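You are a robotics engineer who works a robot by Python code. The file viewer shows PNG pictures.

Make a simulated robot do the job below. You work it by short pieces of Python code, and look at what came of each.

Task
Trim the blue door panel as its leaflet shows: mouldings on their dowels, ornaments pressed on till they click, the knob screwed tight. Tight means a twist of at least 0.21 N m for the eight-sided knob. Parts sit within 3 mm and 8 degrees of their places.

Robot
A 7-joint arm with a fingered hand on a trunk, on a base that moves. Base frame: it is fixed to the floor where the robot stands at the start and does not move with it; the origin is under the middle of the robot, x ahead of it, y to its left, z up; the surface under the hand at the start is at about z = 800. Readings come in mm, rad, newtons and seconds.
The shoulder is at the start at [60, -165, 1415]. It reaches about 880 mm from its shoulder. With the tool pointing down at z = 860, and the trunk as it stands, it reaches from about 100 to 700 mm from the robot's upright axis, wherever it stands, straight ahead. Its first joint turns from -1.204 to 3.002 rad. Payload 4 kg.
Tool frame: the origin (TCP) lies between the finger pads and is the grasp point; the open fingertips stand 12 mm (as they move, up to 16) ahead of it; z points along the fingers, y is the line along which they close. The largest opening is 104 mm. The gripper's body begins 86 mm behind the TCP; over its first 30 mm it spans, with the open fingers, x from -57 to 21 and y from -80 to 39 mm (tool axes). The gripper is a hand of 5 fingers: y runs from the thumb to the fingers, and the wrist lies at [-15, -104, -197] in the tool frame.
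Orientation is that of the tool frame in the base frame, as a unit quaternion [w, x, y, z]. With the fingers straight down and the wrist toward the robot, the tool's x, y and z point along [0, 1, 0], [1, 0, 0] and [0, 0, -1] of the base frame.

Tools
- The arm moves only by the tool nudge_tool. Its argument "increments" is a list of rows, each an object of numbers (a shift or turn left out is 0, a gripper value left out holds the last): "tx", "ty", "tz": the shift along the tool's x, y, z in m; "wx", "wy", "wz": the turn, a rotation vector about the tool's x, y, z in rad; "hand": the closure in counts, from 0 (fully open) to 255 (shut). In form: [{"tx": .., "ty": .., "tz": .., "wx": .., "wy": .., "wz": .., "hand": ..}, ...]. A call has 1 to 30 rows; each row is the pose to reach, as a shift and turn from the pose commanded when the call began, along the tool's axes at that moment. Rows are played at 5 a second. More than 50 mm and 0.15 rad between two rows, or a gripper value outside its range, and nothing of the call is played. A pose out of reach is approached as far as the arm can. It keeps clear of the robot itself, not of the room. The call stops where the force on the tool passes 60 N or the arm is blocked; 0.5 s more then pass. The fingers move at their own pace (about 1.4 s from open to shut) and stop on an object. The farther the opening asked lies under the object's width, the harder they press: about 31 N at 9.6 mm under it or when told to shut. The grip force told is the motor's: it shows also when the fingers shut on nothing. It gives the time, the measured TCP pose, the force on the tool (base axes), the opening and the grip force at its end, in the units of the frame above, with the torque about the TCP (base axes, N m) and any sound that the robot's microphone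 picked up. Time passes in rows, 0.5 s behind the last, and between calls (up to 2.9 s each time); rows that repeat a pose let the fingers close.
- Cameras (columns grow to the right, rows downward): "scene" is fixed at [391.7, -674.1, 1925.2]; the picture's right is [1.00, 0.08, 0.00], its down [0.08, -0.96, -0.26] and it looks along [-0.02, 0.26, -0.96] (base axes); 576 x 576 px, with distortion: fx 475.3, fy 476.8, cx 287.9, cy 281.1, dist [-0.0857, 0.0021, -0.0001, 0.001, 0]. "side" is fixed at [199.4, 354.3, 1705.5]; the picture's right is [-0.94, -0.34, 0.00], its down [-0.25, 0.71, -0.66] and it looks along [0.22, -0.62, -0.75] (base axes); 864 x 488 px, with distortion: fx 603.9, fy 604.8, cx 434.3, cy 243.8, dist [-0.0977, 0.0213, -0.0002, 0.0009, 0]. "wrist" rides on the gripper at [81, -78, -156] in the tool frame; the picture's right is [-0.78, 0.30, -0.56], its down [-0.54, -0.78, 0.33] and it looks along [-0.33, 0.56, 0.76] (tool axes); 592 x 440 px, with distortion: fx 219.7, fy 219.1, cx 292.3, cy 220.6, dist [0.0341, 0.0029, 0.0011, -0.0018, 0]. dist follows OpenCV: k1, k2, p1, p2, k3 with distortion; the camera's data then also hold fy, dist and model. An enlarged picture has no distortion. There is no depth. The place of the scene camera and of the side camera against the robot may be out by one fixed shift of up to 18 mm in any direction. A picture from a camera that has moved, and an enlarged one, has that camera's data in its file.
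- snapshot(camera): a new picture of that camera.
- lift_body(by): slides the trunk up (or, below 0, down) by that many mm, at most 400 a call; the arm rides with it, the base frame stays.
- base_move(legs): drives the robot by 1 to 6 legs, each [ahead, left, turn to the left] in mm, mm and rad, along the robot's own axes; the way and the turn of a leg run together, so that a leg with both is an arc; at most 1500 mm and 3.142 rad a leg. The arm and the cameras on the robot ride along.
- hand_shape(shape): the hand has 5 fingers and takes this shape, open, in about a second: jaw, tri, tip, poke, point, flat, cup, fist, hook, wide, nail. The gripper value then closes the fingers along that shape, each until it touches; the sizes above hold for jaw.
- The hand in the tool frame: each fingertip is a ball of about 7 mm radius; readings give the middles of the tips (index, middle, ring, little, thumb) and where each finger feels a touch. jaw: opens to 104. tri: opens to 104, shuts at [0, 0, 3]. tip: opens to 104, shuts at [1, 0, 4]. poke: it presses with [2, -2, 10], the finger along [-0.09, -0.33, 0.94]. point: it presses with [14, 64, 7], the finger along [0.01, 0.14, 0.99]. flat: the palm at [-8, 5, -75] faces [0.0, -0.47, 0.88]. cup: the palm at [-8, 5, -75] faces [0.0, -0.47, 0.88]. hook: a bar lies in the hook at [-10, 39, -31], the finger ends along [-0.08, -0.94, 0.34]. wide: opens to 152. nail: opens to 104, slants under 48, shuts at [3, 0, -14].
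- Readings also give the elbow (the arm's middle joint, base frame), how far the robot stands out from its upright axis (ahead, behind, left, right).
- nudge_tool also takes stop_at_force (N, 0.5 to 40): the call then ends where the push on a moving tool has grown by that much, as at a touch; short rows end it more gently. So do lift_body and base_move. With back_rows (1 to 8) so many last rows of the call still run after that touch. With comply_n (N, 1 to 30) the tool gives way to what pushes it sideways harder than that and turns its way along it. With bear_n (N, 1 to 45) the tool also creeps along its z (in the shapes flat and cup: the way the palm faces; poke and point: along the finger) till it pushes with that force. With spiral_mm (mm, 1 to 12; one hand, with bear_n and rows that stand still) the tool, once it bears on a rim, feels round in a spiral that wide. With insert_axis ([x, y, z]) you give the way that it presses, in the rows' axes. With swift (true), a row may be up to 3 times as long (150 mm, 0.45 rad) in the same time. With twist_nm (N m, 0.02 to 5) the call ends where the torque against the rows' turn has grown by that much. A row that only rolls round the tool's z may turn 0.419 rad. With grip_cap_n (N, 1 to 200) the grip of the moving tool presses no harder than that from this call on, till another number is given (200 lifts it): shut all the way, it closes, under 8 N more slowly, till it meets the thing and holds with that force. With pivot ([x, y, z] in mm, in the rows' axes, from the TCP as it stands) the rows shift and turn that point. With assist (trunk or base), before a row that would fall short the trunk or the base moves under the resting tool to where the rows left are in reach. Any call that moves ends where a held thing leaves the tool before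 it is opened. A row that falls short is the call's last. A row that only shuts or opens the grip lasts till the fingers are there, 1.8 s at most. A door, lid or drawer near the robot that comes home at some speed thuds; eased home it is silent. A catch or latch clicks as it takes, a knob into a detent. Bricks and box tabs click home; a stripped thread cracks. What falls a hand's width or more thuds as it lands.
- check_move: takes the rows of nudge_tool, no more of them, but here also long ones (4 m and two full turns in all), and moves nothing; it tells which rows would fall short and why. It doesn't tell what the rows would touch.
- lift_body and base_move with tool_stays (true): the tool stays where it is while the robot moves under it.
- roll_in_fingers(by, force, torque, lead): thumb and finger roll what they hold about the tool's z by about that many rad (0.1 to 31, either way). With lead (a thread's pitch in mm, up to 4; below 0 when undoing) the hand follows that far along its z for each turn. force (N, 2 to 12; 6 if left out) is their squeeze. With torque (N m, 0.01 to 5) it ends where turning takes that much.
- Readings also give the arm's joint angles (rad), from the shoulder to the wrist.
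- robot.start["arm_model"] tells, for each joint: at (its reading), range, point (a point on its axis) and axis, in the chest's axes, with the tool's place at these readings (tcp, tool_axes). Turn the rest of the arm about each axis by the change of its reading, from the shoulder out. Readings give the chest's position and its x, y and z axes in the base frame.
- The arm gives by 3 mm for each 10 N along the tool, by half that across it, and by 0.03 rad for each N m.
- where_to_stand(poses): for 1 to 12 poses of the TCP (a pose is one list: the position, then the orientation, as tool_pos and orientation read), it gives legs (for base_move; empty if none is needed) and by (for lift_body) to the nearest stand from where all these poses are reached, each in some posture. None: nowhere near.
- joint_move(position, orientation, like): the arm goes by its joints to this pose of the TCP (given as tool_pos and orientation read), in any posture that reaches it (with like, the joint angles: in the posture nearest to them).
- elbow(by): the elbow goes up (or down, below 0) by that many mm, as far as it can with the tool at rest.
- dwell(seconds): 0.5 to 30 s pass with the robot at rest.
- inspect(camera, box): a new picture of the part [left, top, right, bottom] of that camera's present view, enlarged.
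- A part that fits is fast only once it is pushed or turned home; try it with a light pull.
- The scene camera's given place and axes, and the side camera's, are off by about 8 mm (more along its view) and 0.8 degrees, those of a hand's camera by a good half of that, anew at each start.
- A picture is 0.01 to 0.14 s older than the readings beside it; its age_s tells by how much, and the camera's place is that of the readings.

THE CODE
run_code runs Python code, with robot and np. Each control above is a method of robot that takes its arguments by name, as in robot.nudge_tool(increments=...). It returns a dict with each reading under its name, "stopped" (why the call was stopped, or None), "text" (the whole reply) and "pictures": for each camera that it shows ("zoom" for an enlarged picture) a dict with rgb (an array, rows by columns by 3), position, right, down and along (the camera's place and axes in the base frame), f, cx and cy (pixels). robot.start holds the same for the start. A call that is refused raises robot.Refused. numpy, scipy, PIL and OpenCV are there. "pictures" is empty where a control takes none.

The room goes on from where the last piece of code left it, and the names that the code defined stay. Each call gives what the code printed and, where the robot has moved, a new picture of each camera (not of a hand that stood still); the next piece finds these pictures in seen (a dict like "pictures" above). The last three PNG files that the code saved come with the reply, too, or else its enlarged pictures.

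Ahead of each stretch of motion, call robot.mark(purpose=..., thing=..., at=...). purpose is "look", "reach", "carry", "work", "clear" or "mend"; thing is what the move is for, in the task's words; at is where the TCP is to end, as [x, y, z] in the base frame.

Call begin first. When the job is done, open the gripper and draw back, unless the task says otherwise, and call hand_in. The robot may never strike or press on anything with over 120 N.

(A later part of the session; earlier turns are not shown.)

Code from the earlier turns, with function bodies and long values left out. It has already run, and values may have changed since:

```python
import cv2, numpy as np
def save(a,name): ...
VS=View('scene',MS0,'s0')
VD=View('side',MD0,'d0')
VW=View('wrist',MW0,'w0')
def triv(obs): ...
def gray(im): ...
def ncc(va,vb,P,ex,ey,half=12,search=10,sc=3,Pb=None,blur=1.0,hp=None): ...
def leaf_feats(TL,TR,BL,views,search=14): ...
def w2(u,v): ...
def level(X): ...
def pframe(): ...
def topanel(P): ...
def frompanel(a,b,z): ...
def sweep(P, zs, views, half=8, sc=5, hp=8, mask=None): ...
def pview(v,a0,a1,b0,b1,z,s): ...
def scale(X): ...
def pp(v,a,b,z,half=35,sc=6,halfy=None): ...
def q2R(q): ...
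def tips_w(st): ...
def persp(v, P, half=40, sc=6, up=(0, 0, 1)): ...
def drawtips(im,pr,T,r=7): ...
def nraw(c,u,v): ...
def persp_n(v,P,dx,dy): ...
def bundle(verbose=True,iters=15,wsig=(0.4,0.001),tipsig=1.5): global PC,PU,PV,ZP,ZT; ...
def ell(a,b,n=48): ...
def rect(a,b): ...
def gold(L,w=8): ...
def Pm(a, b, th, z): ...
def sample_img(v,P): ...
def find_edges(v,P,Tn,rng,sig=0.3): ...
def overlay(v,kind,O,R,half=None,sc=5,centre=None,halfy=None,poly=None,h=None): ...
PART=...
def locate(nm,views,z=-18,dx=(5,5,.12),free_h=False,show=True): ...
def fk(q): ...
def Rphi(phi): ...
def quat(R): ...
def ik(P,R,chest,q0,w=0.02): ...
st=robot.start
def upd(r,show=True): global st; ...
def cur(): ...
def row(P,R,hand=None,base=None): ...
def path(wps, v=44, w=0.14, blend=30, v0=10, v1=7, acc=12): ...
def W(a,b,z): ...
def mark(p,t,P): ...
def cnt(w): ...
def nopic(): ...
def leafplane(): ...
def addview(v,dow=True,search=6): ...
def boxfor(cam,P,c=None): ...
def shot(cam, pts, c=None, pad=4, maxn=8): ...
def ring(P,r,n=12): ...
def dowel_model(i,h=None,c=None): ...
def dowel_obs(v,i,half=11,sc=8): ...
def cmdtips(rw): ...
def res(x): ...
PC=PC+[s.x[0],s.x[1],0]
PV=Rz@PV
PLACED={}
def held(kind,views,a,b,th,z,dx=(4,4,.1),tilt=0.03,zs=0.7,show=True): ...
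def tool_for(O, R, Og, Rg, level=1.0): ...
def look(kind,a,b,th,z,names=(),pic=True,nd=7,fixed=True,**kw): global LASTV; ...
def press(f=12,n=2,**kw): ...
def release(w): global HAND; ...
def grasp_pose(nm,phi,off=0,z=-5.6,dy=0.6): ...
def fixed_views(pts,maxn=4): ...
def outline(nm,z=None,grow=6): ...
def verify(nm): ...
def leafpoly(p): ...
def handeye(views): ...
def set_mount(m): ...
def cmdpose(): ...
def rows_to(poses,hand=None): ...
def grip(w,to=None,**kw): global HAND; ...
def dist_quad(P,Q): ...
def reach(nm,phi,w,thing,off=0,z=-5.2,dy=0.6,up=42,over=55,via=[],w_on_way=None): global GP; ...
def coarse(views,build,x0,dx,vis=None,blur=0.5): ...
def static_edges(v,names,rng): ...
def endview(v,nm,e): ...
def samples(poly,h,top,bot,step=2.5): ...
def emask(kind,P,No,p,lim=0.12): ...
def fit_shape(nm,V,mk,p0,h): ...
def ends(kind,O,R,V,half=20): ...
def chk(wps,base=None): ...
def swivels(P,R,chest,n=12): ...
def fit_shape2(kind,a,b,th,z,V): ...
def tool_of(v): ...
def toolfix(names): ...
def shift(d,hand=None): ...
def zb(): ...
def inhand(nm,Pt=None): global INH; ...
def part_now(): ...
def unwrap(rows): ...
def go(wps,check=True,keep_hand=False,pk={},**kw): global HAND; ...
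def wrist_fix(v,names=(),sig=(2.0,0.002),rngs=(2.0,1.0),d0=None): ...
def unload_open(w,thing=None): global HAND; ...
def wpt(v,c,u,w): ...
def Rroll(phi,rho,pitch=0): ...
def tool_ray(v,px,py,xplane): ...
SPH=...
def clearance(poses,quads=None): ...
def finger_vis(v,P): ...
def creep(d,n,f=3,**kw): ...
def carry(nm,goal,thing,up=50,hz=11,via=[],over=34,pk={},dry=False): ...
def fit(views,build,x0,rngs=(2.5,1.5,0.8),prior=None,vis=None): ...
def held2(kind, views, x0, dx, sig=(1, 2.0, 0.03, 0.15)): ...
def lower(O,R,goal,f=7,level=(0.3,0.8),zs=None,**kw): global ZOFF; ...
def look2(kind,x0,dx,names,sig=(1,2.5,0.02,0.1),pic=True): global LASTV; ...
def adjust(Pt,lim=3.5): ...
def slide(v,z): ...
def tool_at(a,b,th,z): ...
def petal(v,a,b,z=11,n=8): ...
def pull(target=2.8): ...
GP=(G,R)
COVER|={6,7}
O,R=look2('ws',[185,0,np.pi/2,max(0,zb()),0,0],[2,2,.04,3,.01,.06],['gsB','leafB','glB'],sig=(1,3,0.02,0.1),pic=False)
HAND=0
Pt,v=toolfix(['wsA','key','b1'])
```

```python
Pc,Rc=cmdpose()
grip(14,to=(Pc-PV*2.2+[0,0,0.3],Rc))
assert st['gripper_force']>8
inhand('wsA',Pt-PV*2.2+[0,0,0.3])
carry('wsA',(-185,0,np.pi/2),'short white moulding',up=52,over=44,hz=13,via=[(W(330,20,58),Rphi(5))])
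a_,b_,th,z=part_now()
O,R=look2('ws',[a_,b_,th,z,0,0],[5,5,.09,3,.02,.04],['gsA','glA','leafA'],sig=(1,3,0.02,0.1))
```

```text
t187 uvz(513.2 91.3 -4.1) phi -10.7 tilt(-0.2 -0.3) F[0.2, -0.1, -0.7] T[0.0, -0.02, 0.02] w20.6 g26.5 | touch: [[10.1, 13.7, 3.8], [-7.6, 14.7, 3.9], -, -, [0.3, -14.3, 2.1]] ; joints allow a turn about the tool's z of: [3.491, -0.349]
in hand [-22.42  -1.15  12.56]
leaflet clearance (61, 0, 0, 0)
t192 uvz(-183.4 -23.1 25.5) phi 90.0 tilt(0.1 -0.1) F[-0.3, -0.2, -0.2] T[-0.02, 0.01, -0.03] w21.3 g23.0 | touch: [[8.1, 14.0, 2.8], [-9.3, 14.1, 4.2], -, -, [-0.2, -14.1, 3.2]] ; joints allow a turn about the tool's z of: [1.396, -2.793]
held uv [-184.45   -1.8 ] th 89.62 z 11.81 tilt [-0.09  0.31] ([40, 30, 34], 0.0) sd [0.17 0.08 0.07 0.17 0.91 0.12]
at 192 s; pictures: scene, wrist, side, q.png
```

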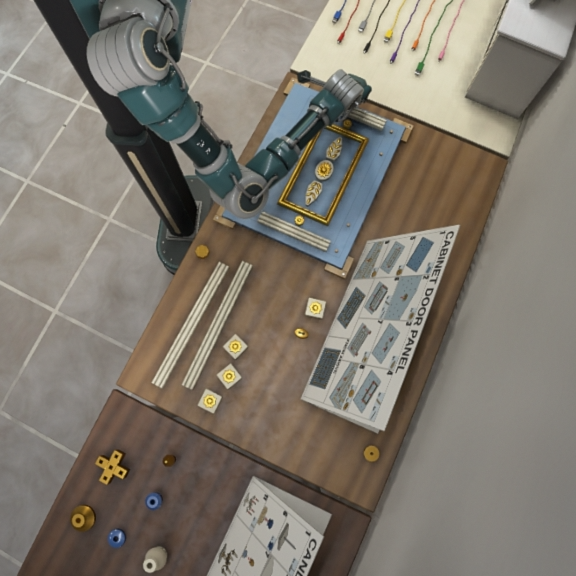

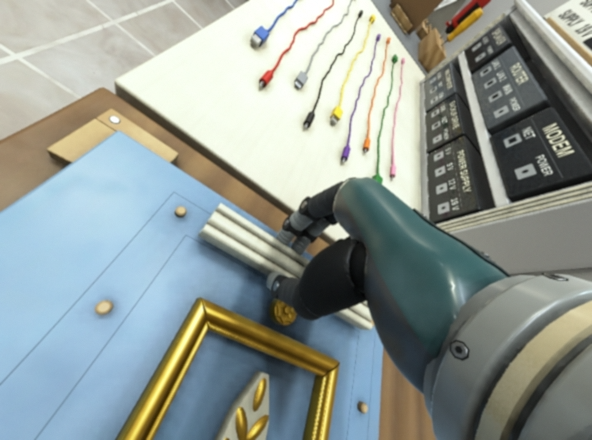

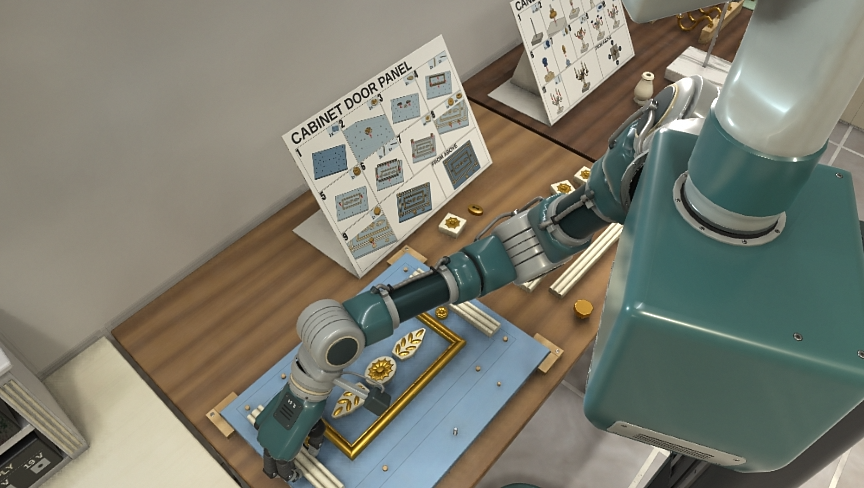

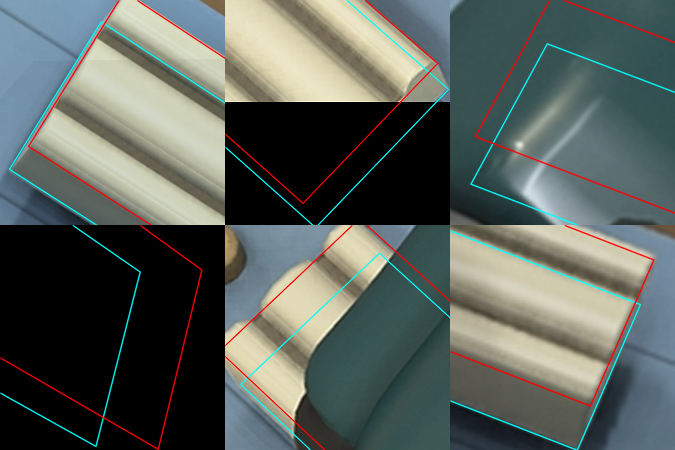

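```python
mark('work','short white moulding',tool_at(-185,0,np.pi/2,0)[0])
lower(O,R,(-185,0,np.pi/2),level=(0.2,0.8),zs=[11,10,8.5,7,5.5,4,2.5,1,-0.5,-2,-3.5],f=8)
COVER|={4,5}
O,R=look2('ws',[-185,0,np.pi/2,max(0,zb()),0,0],[2,2,.03,3,.01,.06],['gsA','glA','leafA'],sig=(1,3,0.02,0.1),pic=False)
```

```text
t194 uvz(-186.0 -19.9 19.5) phi 90.4 tilt(-0.2 0.4) F[-0.2, -0.5, 2.9] T[-0.01, 0.02, 0.0] w21.8 g23.9 | touch: [[7.6, 14.0, 3.6], [-9.4, 14.0, 3.0], -, -, [0.2, -14.4, 3.5]] ; joints allow a turn about the tool's z of: [1.396, -2.793] ; stopped in row 10: the force on the tool changed by as much as was asked; the commanded pose now lies on the row's line, as far along as the tool got
   part bottom at 6.4
held uv [-186.95    1.34] th 90.78 z 6.19 tilt [-0.21 -0.21] ([40, 31, 34], 0.0) sd [0.16 0.08 0.08 0.21 0.9  0.14]
at 194 s; pictures: scene, wrist, side
```

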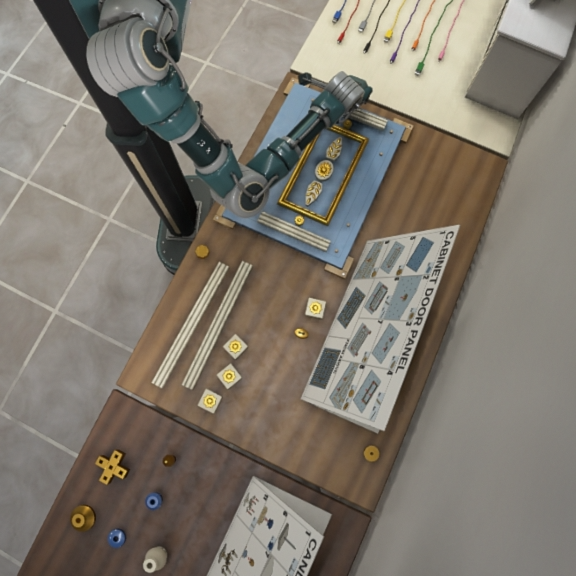

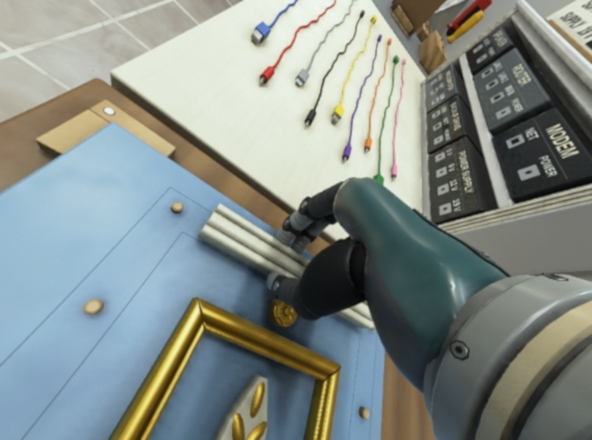

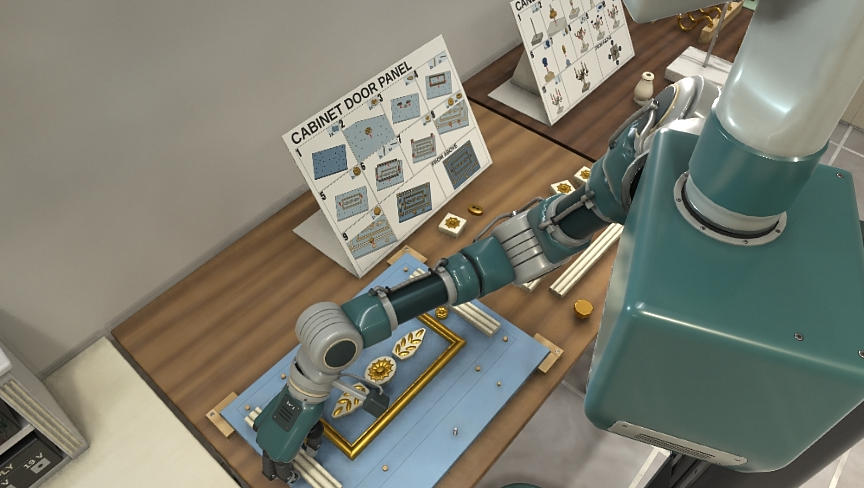

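```python
mark('work','short white moulding',tool_at(-185,0,np.pi/2,0)[0])
lower(O,R,(-185,0,np.pi/2),level=(0.1,0.3),zs=[7.8,7.8,6.5,5,3.5,2,0.5,-1,-2.5,-3.5],f=8)
O,R=look2('ws',[-185,0,np.pi/2,max(0,zb()),0,0],[2,2,.03,3,.01,.06],['gsA','glA','leafA'],sig=(1,3,0.02,0.1),pic=False)
```

```text
t197 uvz(-184.0 -20.9 14.1) phi 89.8 tilt(-0.2 0.2) F[0.0, -1.4, 3.0] T[0.01, 0.05, -0.02] w21.9 g24.8 | touch: [[8.3, 14.6, 3.3], [-8.5, 13.8, 2.5], -, -, [-0.4, -14.8, 2.7]] ; joints allow a turn about the tool's z of: [1.396, -2.793] ; stopped in row 10: the force on the tool changed by as much as was asked; the commanded pose now lies on the row's line, as far along as the tool got
   part bottom at 0.2
held uv [-185.22    0.33] th 89.83 z 0.14 tilt [0.29 0.22] ([40, 29, 33], 0.0) sd [0.15 0.07 0.06 0.15 0.89 0.1 ]
at 197 s; pictures: scene, wrist, side
```

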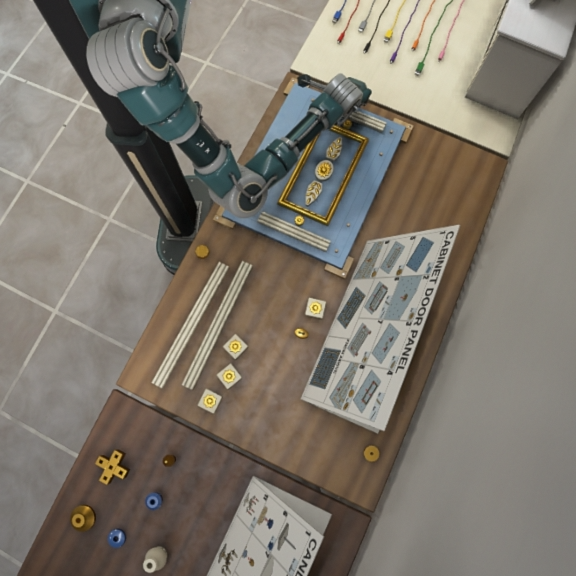

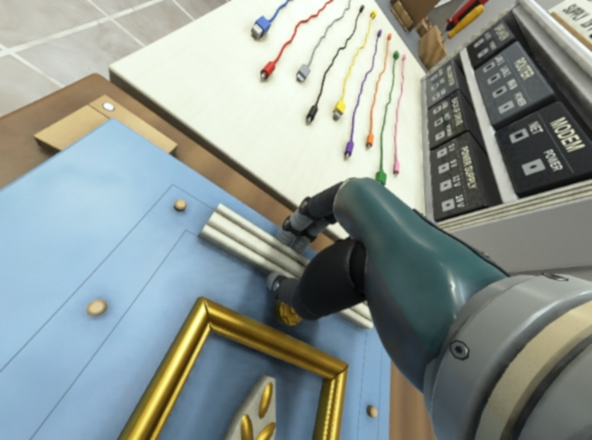

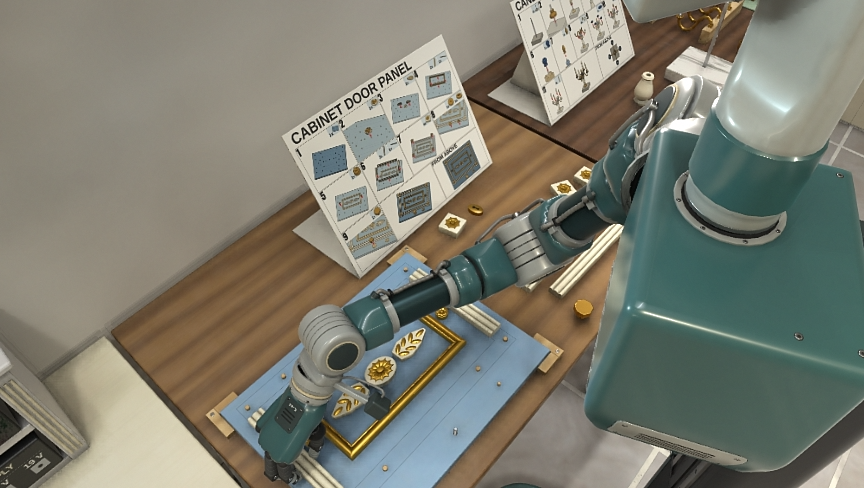

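```python
PART['wsA']=['ws',-185.2,0.3,np.pi/2];PLACED['wsA']=1
unload_open(38,'short white moulding')
reach('wlA',1.0,39,'long white moulding',z=-4.4,up=40,over=55,via=[(W(200,-10,58),Rphi(30))])
Pt,v=toolfix(['wlA','wlB','b2','b1']);print('want',topanel(GP[0])-[0,0,ZP]);nopic()
```

```text
open 27.6 [0.7, -0.1, 0.7] []
leaflet clearance (175, 10, 0, 0)
t202 uvz(468.6 -67.3 -4.5) phi 1.2 tilt(-0.3 0.1) F[0.1, 1.0, -0.3] T[0.01, 0.03, -0.03] w38.1 g0.1 | joints allow a turn about the tool's z of: [0.873, -3.491]
wrist fix: dowels [] edges 191 med 0.25 [-1.29  0.07  0.92  0.97  0.44  0.35]
tcp by camera [467.12 -66.4   -5.59] cam reading [467.83 -66.65  -4.23] commanded [468.06 -66.84  -3.47]
want [467.52 -67.2   -4.4 ]
at 202 s; pictures: scene, wrist, side
```

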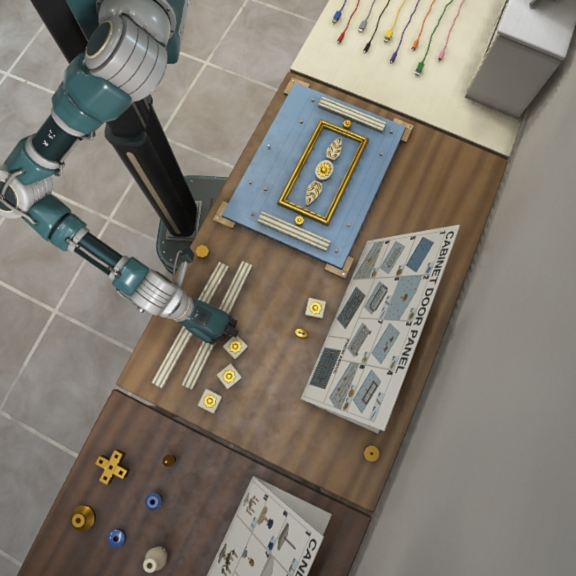

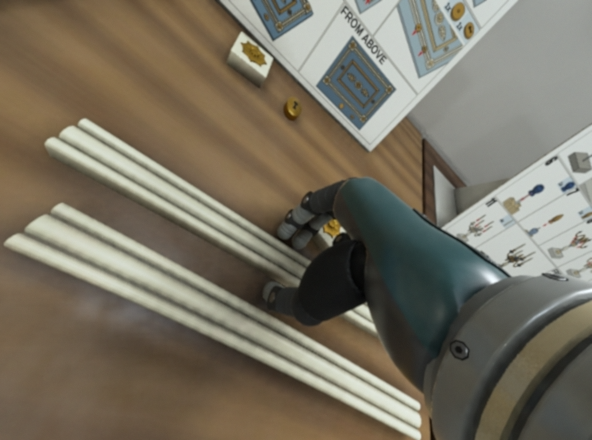

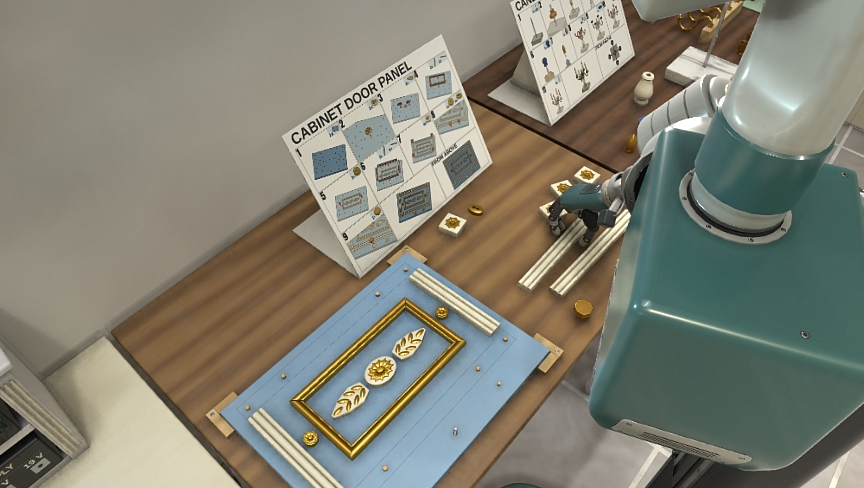

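```python
SLOW=dict(v1=1.5,acc=8)
grip(14)
assert st['gripper_force']>8
inhand('wlA',Pt+[0,0,0.6])
carry('wlA',(0,115,0),'long white moulding',up=62,over=44,hz=13,pk=SLOW)
a_,b_,th,z=part_now()
O,R=look2('wl',[a_,b_,th,z,0,0],[5,5,.05,3,.02,.04],['gsA','glB','leafA','wsA'],sig=(1,3,0.02,0.1))
print(topanel(tool_of(LASTV[0])[0])-topanel(cmdpose()[0]))
```

```text
t203 uvz(468.7 -67.3 -4.3) phi 1.1 tilt(-0.3 0.0) F[0.5, -0.5, -0.2] T[-0.04, -0.01, 0.01] w22.1 g28.9 | mean force: [-0.08, 0.09, -0.19] ; touch: [[8.6, 14.7, 3.6], [-9.6, 15.6, 3.5], -, -, [-0.4, -13.0, 1.9]] ; joints allow a turn about the tool's z of: [0.873, -3.491]
in hand [-0.43 -1.42 13.01]
leaflet clearance (96, 11, 0, 0)
t208 uvz(-0.5 117.2 26.0) phi -0.0 tilt(-0.0 -0.3) F[-0.3, 0.5, -0.3] T[0.01, -0.01, 0.02] w21.6 g24.8 | touch: [[8.8, 13.8, 3.0], [-8.8, 14.5, 3.3], -, -, [-1.2, -13.4, 2.9]] ; joints allow a turn about the tool's z of: [1.222, -4.014]
held uv [ -0.92 117.64] th 1.66 z 12.85 tilt [ 0.57 -0.23] ([76, 83, 84], 0.01) sd [0.05 0.11 0.02 0.13 0.61 0.05]
[-1.21  2.72 -0.7 ]
at 208 s; pictures: scene, wrist, side, q.png
```

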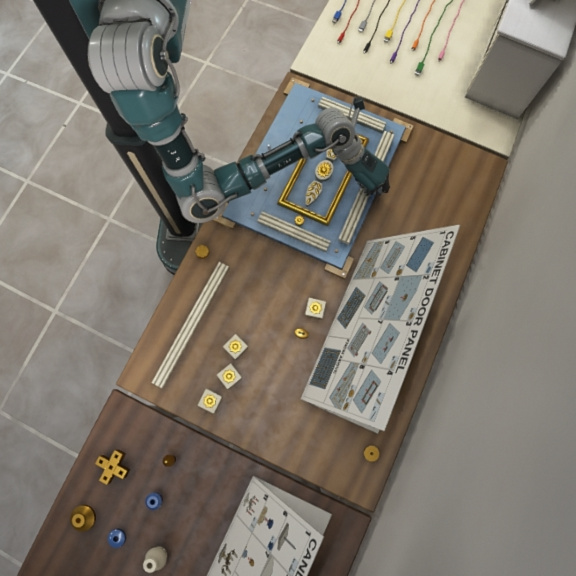

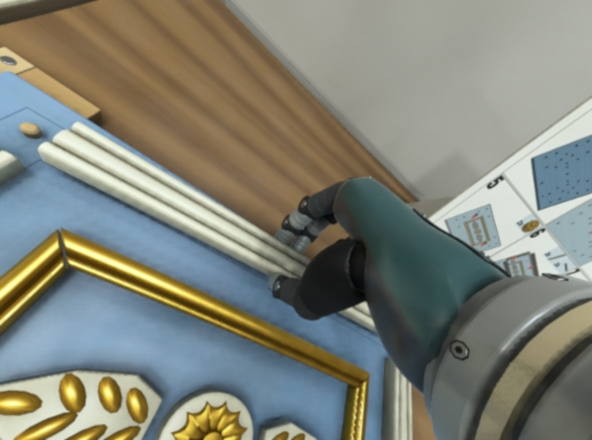

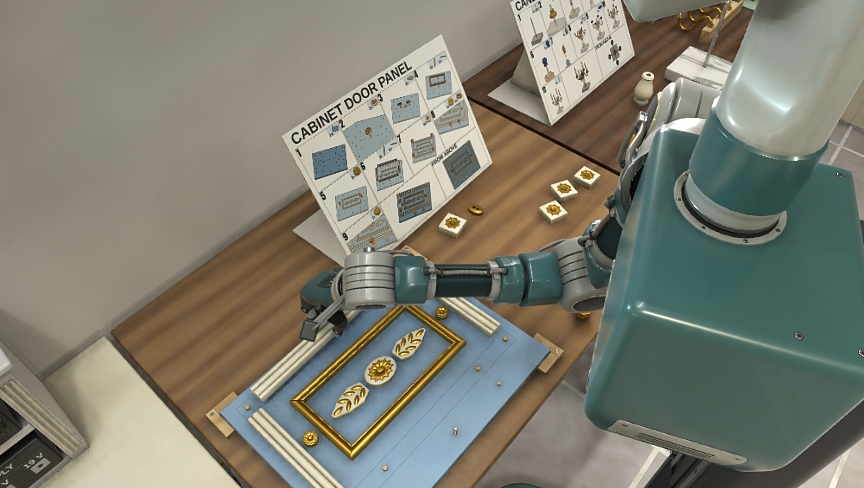

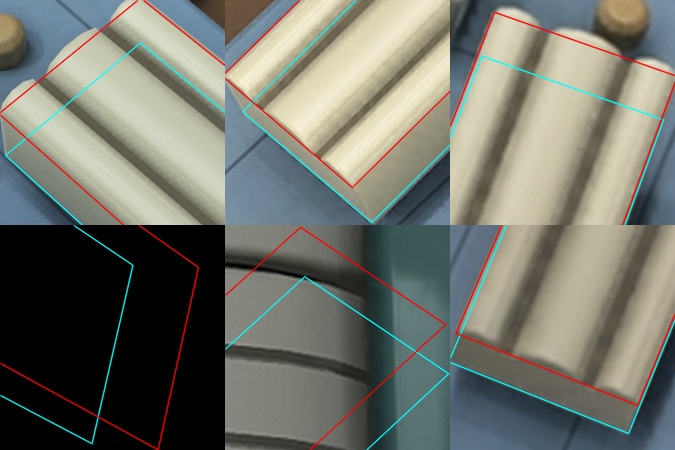

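```python
def seat(kind,O,R,goal,names,cover,f=8,zs2=None,dth=0.02):
    z0=O[2]-ZP
    lower(O,R,goal,level=(0.2,0.8),zs=[z0-1,z0-2.2,9.6,9.2],f=6)
    O,R=look2(kind,[*goal,9.3,0,0],[3,3,dth,2,.01,.02],names,sig=(1,3,0.02,0.1),pic=False)
    lower(O,R,goal,level=(0.1,0.6),zs=zs2 or [min(O[2]-ZP,9.5)-0.3,8,6.5,5,3.5,2,0.5,-1,-2.5,-3.5],f=f)
    COVER.update(cover)
    return look2(kind,[*goal,max(0,zb()),0,0],[2.5,2.5,dth,3,.01,.05],names,sig=(1,3,0.02,0.1),pic=False)
mark('work','long white moulding',tool_at(0,115,0,0)[0])
O,R=seat('wl',O,R,(0,115,0),['gsA','glB','leafA','wsA'],{1,2})
```

```text
t209 uvz(0.3 113.2 23.0) phi -1.4 tilt(0.1 -0.3) F[0.0, 0.5, -0.5] T[0.03, 0.01, 0.0] w21.6 g25.1 | touch: [[8.6, 14.4, 4.4], [-9.7, 14.7, 2.8], -, -, [-0.9, -14.1, 1.7]] ; joints allow a turn about the tool's z of: [1.222, -4.189]
   part bottom at 10.1
held uv [  0.2  113.31] th 0.14 z 9.59 tilt [ 0.45 -0.23] ([78, 83, 85], 0.01) sd [0.05 0.1  0.02 0.13 0.62 0.05]
t212 uvz(0.7 115.5 12.0) phi -1.7 tilt(-0.2 -0.1) F[-0.4, -0.1, 4.8] T[-0.01, 0.01, 0.02] w21.6 g25.1 | touch: [[9.2, 13.9, 4.1], [-8.8, 14.3, 2.3], -, -, [-1.1, -14.0, 1.8]] ; joints allow a turn about the tool's z of: [1.222, -4.014]
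   part bottom at 0.5
held uv [  0.2  114.75] th -0.01 z 0.91 tilt [ 0.28 -0.05] ([79, 75, 84], 0.01) sd [0.08 0.1  0.02 0.16 0.59 0.05]
at 212 s; pictures: scene, wrist, side
```

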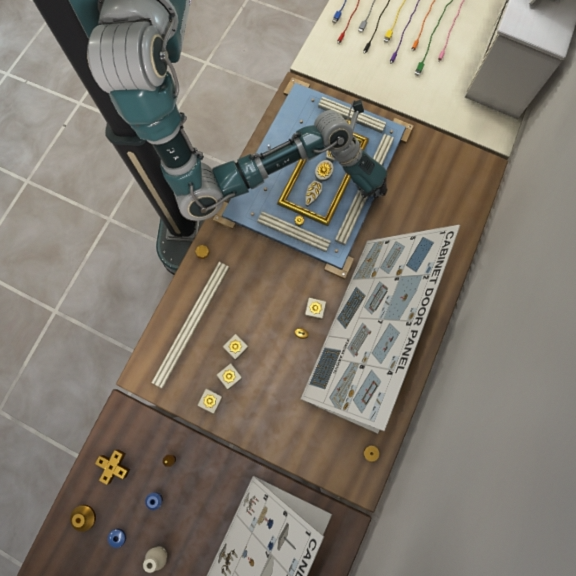

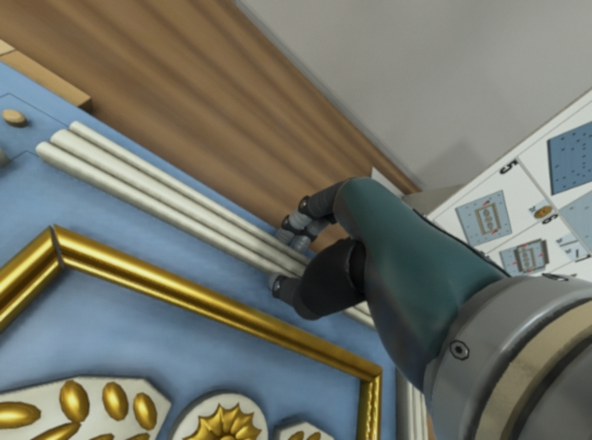

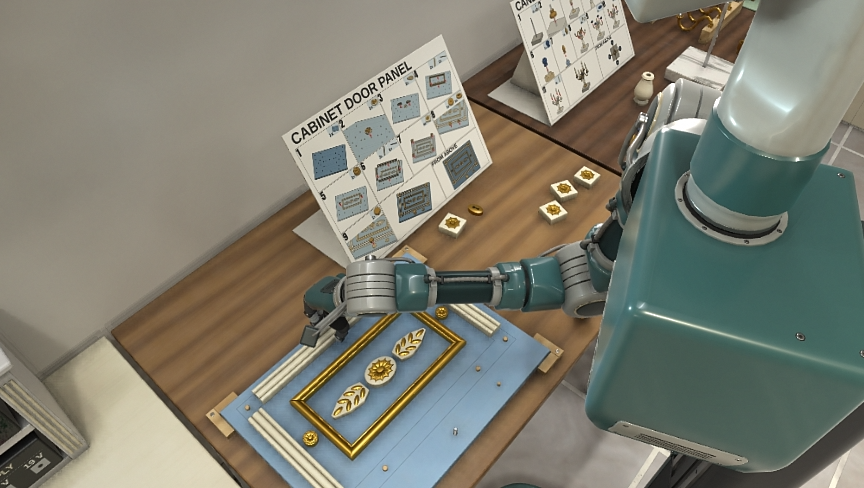

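```python
PART['wlA']=['wl',0.2,114.8,0];PLACED['wlA']=1
unload_open(38,'long white moulding')
reach('wlB',-1.6,39,'long white moulding',z=-3.9,up=40,over=55)
Pt,v=toolfix(['wlB','b2','b3','knob']);print('want',topanel(GP[0])-[0,0,ZP]);nopic()
inhand('wlB',Pt)
print(carry('wlB',(0,-115,0),'long white moulding',up=62,over=44,hz=13,dry=True))
print(carry('wlB',(0,-115,0),'long white moulding',up=62,over=44,hz=13,via=[(W(250,-70,58),Rphi(0))],dry=True))
V=fixed_views(outline('wlA'));held2('wl',V,[0,115,0,0,0,0],[1.5,1.5,.01,.5,.001,.005],sig=(1,2,0.005,0.05));
```

```text
open 33.5 [0.2, 0.1, 0.3] []
leaflet clearance (98, 3, 0, 0)
t218 uvz(495.3 -125.1 -4.2) phi -1.7 tilt(-0.1 0.1) F[-0.4, 0.3, 0.1] T[0.01, -0.01, 0.01] w39.6 g0.0 | joints allow a turn about the tool's z of: [0.698, -3.665]
wrist fix: dowels [] edges 132 med 0.22 [0.52 0.42 0.55 0.3  0.51 0.98]
tcp by camera [ 494.03 -123.78   -4.48] cam reading [ 493.19 -123.96   -4.26] commanded [ 494.03 -125.29   -3.73]
want [ 494.36 -125.63   -3.9 ]
in hand [-0.4  -2.45 13.51]
leaflet clearance (265, 11, 0, 0)
(17, 'every row is in reach')
leaflet clearance (227, 8, 0, 0)
(17, 'every row is in reach')
held uv [ -0.13 114.67] th 0.01 z 0.11 tilt [0.17 0.07] ([174, 109], 0.02) sd [0.05 0.05 0.02 0.08 0.26 0.04]
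at 217 s; pictures: scene, wrist, side
```

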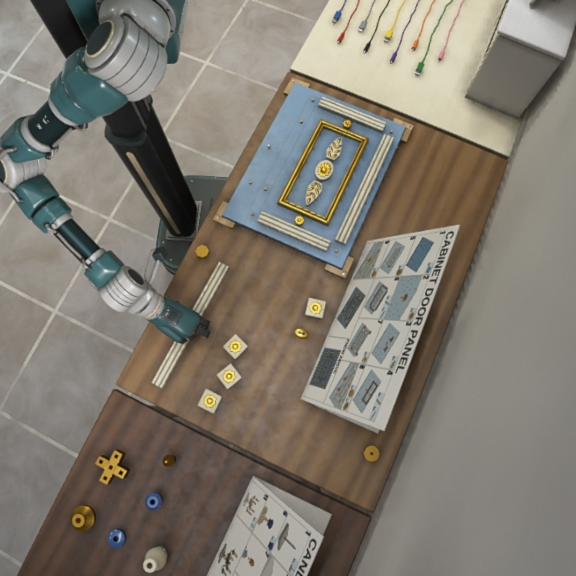

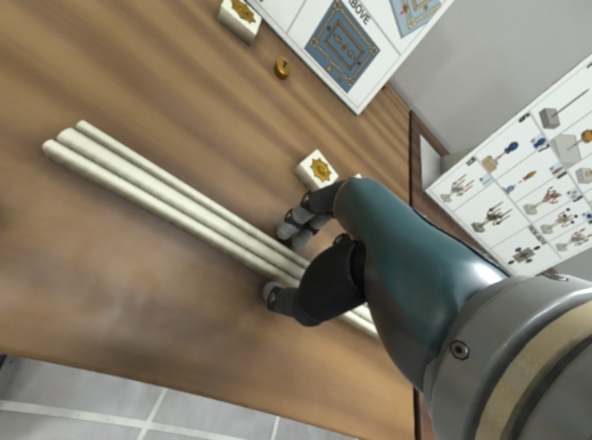

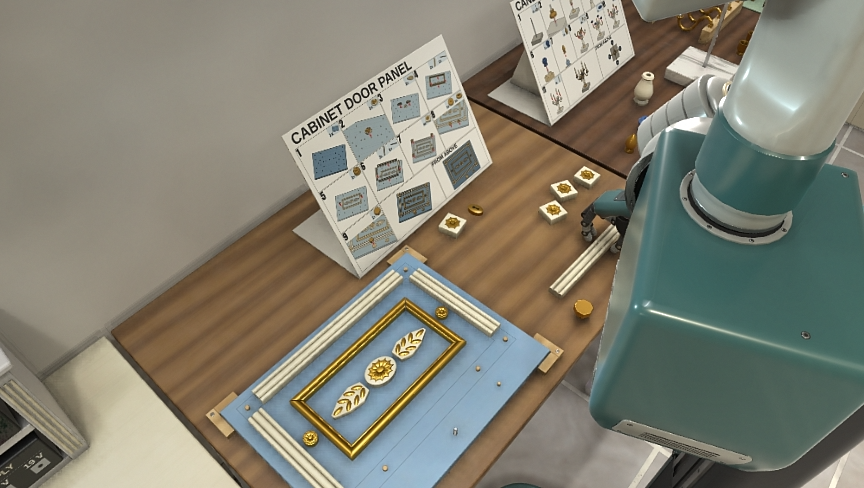

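```python
Pc,Rc=cmdpose()
grip(14,to=(Pc-PV*1.8,Rc))
assert st['gripper_force']>8
inhand('wlB',Pt-PV*1.8)
carry('wlB',(0,-115,0),'long white moulding',up=62,over=44,hz=14,pk=SLOW)
a_,b_,th,z=part_now()
NM=['gsA','glA','leafA','wsA','ros']
O,R=look2('wl',[a_,b_,th,z,0,0],[5,5,.05,3,.02,.04],NM,sig=(1,3,0.02,0.1))
print(topanel(tool_of(LASTV[0])[0])-topanel(cmdpose()[0]))
```

```text
t219 uvz(493.7 -126.3 -4.3) phi -1.7 tilt(-0.1 0.1) F[0.5, -0.4, -0.5] T[0.0, 0.03, -0.01] w21.8 g28.7 | touch: [[9.9, 14.0, 3.6], [-9.0, 14.9, 3.2], -, -, [-0.9, -14.3, 1.3]] ; joints allow a turn about the tool's z of: [0.698, -3.84]
in hand [-0.35 -0.66 13.51]
leaflet clearance (266, 11, 0, 0)
t224 uvz(0.1 -113.8 27.6) phi -0.0 tilt(-0.3 -0.1) F[0.1, 1.3, -1.0] T[0.01, 0.02, 0.0] w21.4 g23.5 | touch: [[9.2, 14.0, 3.9], [-8.0, 13.3, 3.1], -, -, [0.5, -14.2, 3.0]] ; joints allow a turn about the tool's z of: [0.349, -5.76]
held uv [  -0.72 -113.66] th 1.35 z 13.49 tilt [1.16 0.96] ([78, 66, 132], 0.04) sd [0.08 0.07 0.02 0.12 0.61 0.04]
[-0.01  1.88 -0.78]
at 224 s; pictures: scene, wrist, side, q.png
```

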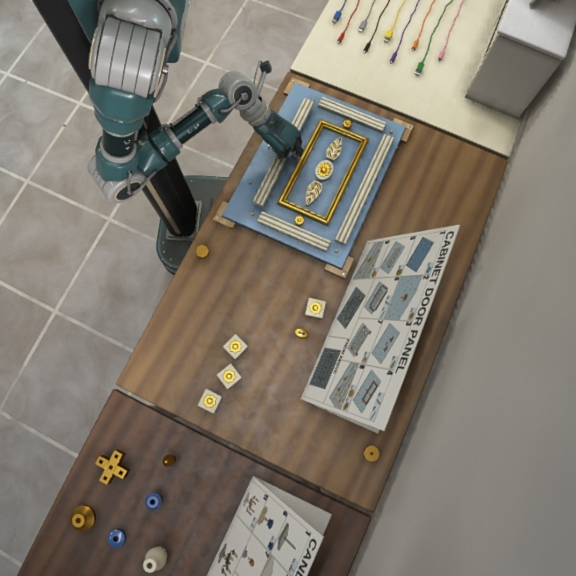

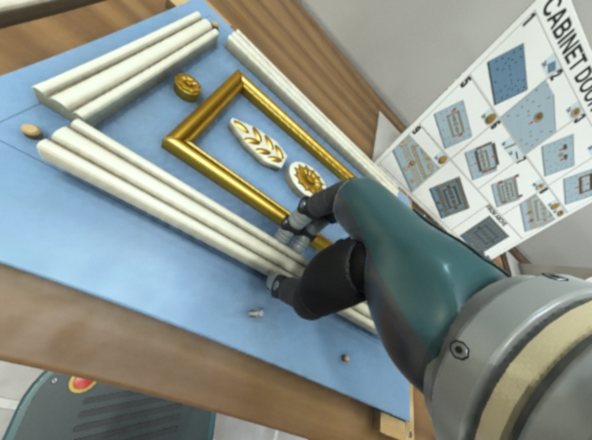

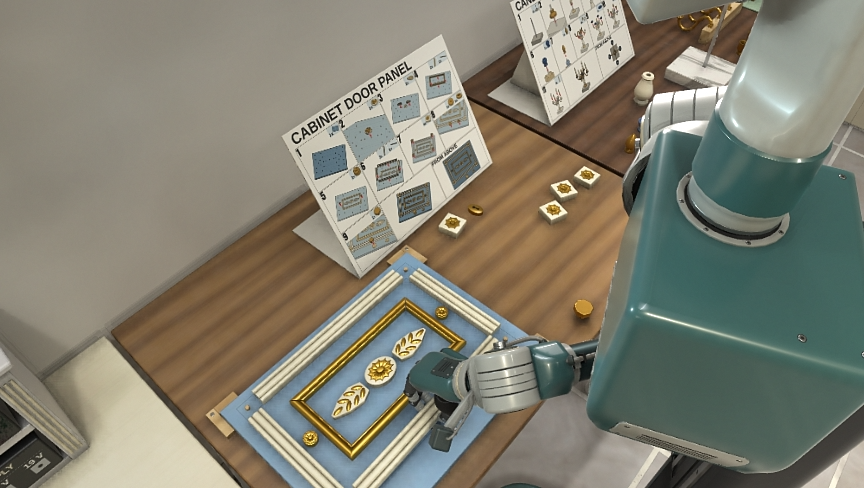

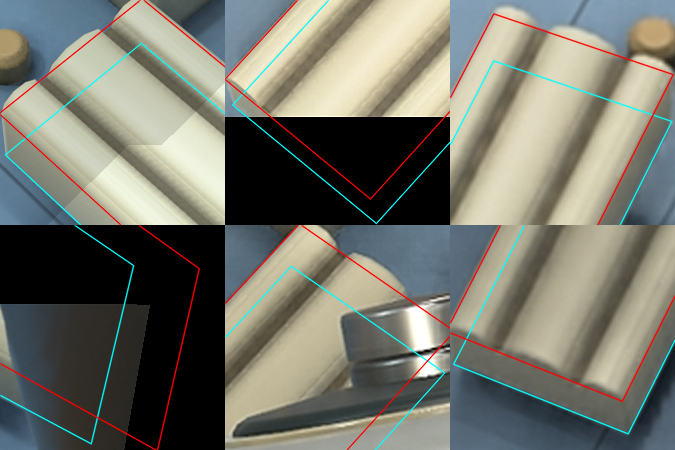

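```python
mark('work','long white moulding',tool_at(0,-115,0,0)[0])
O,R=seat('wl',O,R,(0,-115,0),NM,{9,10})
```

```text
t225 uvz(-0.3 -114.7 24.0) phi -1.3 tilt(0.6 -0.1) F[-0.1, 1.0, 0.1] T[-0.02, 0.0, 0.01] w21.6 g23.6 | touch: [[8.4, 13.7, 4.1], [-8.7, 13.4, 3.4], -, -, [0.9, -13.9, 3.5]] ; joints allow a turn about the tool's z of: [0.524, -5.76]
   part bottom at 10.2
held uv [  -0.47 -116.03] th -1.68 z 9.24 tilt [ 1.26 -0.05] ([78, 65, 135], 0.04) sd [0.08 0.08 0.02 0.11 0.69 0.04]
t227 uvz(0.2 -113.8 13.8) phi 0.3 tilt(0.3 -0.1) F[-1.2, 0.2, 5.8] T[0.0, -0.03, -0.04] w21.7 g24.2 | touch: [[8.7, 13.6, 3.7], [-7.7, 14.1, 3.3], -, -, [1.2, -14.6, 2.9]] ; joints allow a turn about the tool's z of: [0.698, -5.76]
   part bottom at 0.2
held uv [   0.24 -114.81] th -0.03 z 0.15 tilt [2.5  0.11] ([77, 64, 130], 0.01) sd [0.08 0.08 0.02 0.09 0.82 0.04]
at 227 s; pictures: scene, wrist, side
```

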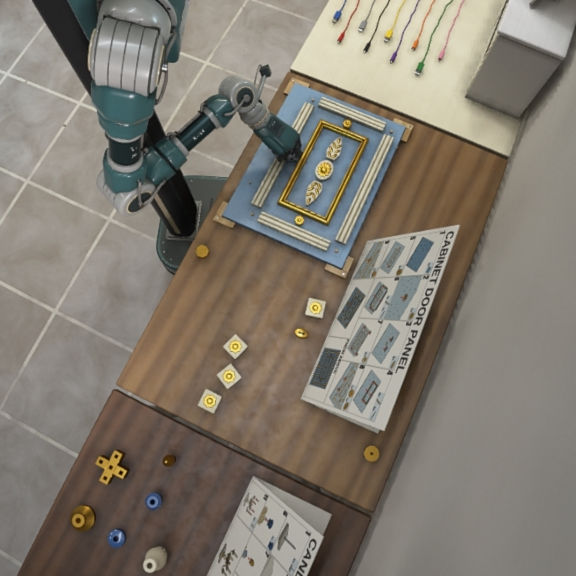

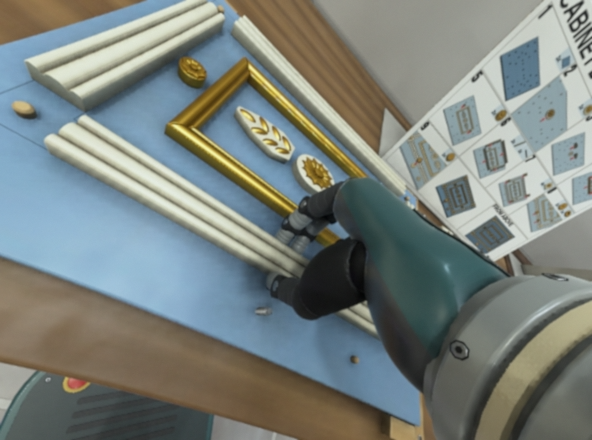

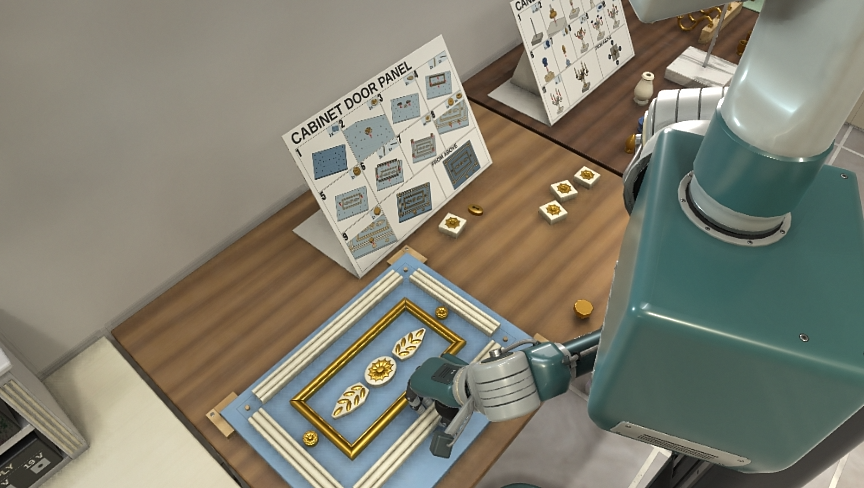

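```python
PART['wlB']=['wl',0.2,-114.8,0];PLACED['wlB']=1
unload_open(36,'long white moulding')
for nm in('b1','b2','b3','b4'): locate(nm,[VS,VD,VW],dx=(1,1,.02),show=False)
SPH[0]=[0,42,-26,17]
def reach_block(nm,phi,pitch,offx,up=40,via=[],w=53):
    global GP
    k,a,b,th=PART[nm];R=Rroll(phi,0,pitch);Rl=Rphi(phi);G=W(a,b,-0.6)+Rl[:,0]*offx+Rl[:,1]*(0.6+3*np.radians(pitch));GP=(G,R);P0,R0=cmdpose();mark('reach','corner block',G)
    wps=[(P0+[0,0,up],R0,HAND)]+via+[(G+[0,0,48],R,cnt(w)),(G,R,cnt(w))]
    c=clearance(path(wps));print('leaflet clearance',c);assert c[0]>8
    return go(wps,pk=dict(blend=25,v1=3))
reach_block('b1',np.degrees(PART['b1'][3]),4,5)
Pt,v=toolfix(['b1','key','wsB']);print('want',topanel(GP[0])-[0,0,ZP])
Tt=Pt+np.array(st['fingertips'])[[0,1,4]]@tool_of(v)[1].T;print([topanel(t)-[0,0,ZP-18] for t in Tt])
V=fixed_views(outline('wlB'));held2('wl',V,[0,-115,0,0,0,0],[1.5,1.5,.01,.5,.001,.005],sig=(1,2,0.005,0.05));nopic()
```

```text
open 32.8 [-0.1, 0.4, 0.3] []
leaflet clearance (9, 14, 0, 0)
t232 uvz(327.9 127.0 1.4) phi 11.4 tilt(0.7 -4.0) F[0.4, 0.1, -0.8] T[0.0, 0.01, -0.01] w52.0 g0.0 | joints allow a turn about the tool's z of: [3.84, -0.175]
wrist fix: dowels [3] edges 72 med 0.38 [ 0.42 -0.18  1.17  0.52  0.14  0.88]
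tcp by camera [327.81 129.05  -0.97] cam reading [327.44 128.    -0.33] commanded [330.87 126.96  -0.67]
want [330.5  126.79  -0.6 ]
[array([312.33, 158.62,  10.74]), array([329.69, 163.08,  11.23]), array([334.74,  95.74,  16.36])]
held uv [  -0.02 -115.26] th 0.00 z -0.83 tilt [ 0.12 -0.01] ([138, 174], 0.02) sd [0.09 0.04 0.02 0.09 0.27 0.05]
at 232 s; pictures: scene, wrist, side
```

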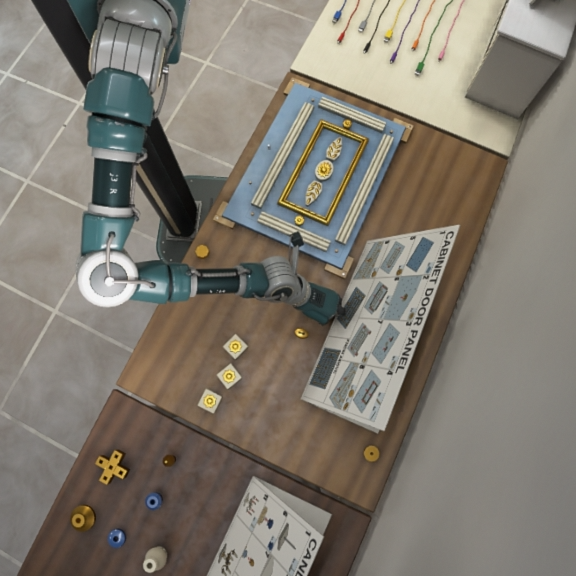

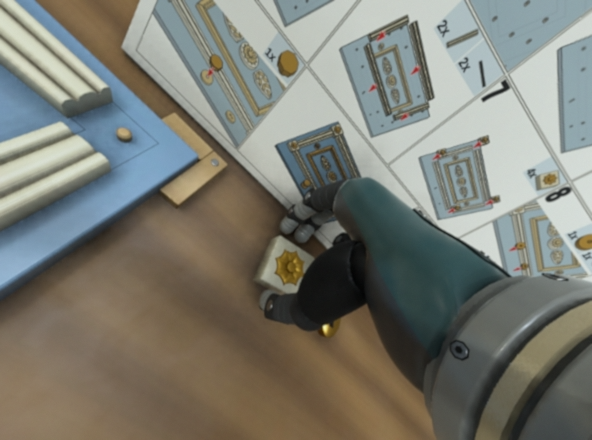

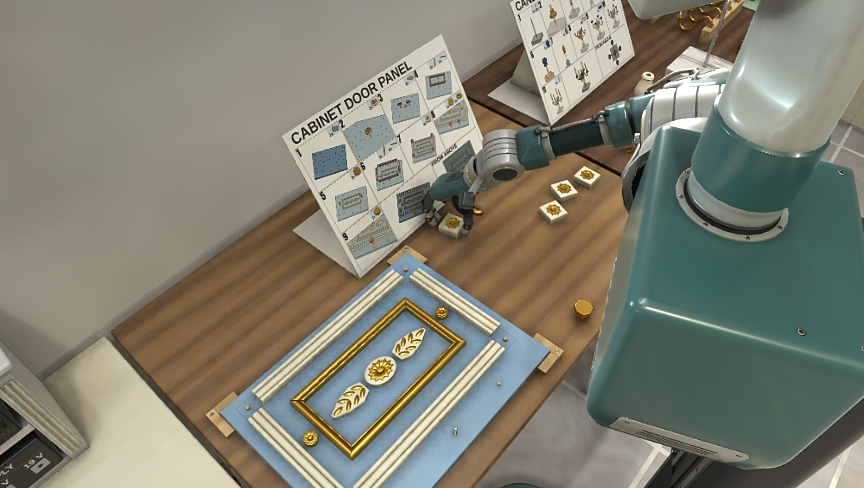

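```python
def take_block(nm,Pt,dz=0.3):
    GPz=GP[0]+[0,0,dz];Pc,Rc=cmdpose();d=np.clip(GPz-Pt,-3.5,3.5);print('shift',topanel(PC+d)-[0,0,PC[2]])
    grip(29,to=(Pc+d*0.85,Rc));assert st['gripper_force']>8;inhand(nm,GPz)
take_block('b1',Pt)
carry('b1',(-185,115,0),'corner block',up=60,over=42,hz=19,pk=SLOW,via=[(W(200,100,62),Rroll(8,0,4))])
a_,b_,th,z=part_now()
def look_block(x0,dx,names,pic=True):
    import io,contextlib
    with contextlib.redirect_stdout(io.StringIO()): look('block',*x0[:4],names=names,pic=False)
    x,(O,R)=held2('block',LASTV,x0,dx,(1,3,0.1,0.1))
    if pic: save(np.hstack([overlay(v,'block',O,R,half=36,sc=4.2) for v in LASTV]),'q.png')
    return O,R
NM=['wsA','wlA','gsA','glB']
O,R=look_block([a_,b_,th,z,0,0],[5,5,.12,3,.06,.06],NM)
```

```text
shift [ 2.69 -2.26  0.67]
t234 uvz(331.6 124.0 1.8) phi 11.4 tilt(0.7 -4.0) F[-0.6, 0.4, 0.2] T[0.04, 0.02, 0.01] w34.0 g25.8 | touch: [[8.6, 21.9, 4.0], [-9.0, 22.0, 4.1], -, -, [0.5, -19.4, 1.4]] ; joints allow a turn about the tool's z of: [3.84, -0.175]
in hand [-5.05  0.46 17.7 ]
leaflet clearance (17, 0, 0, 0)
t238 uvz(-191.2 115.7 37.4) phi 0.3 tilt(-0.1 -4.1) F[-0.8, -0.3, 0.1] T[0.0, 0.0, 0.03] w34.7 g19.1 | touch: [[9.7, 20.4, 4.8], [-7.9, 21.8, 4.2], -, -, [0.6, -19.7, 3.4]] ; joints allow a turn about the tool's z of: [1.047, -2.269]
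held uv [-186.51  114.55] th 0.93 z 17.49 tilt [0.   0.01] ([50, 34, 39], 0.0) sd [0.13 0.13 0.22 0.12 0.37 0.42]
at 238 s; pictures: scene, wrist, side, q.png
```

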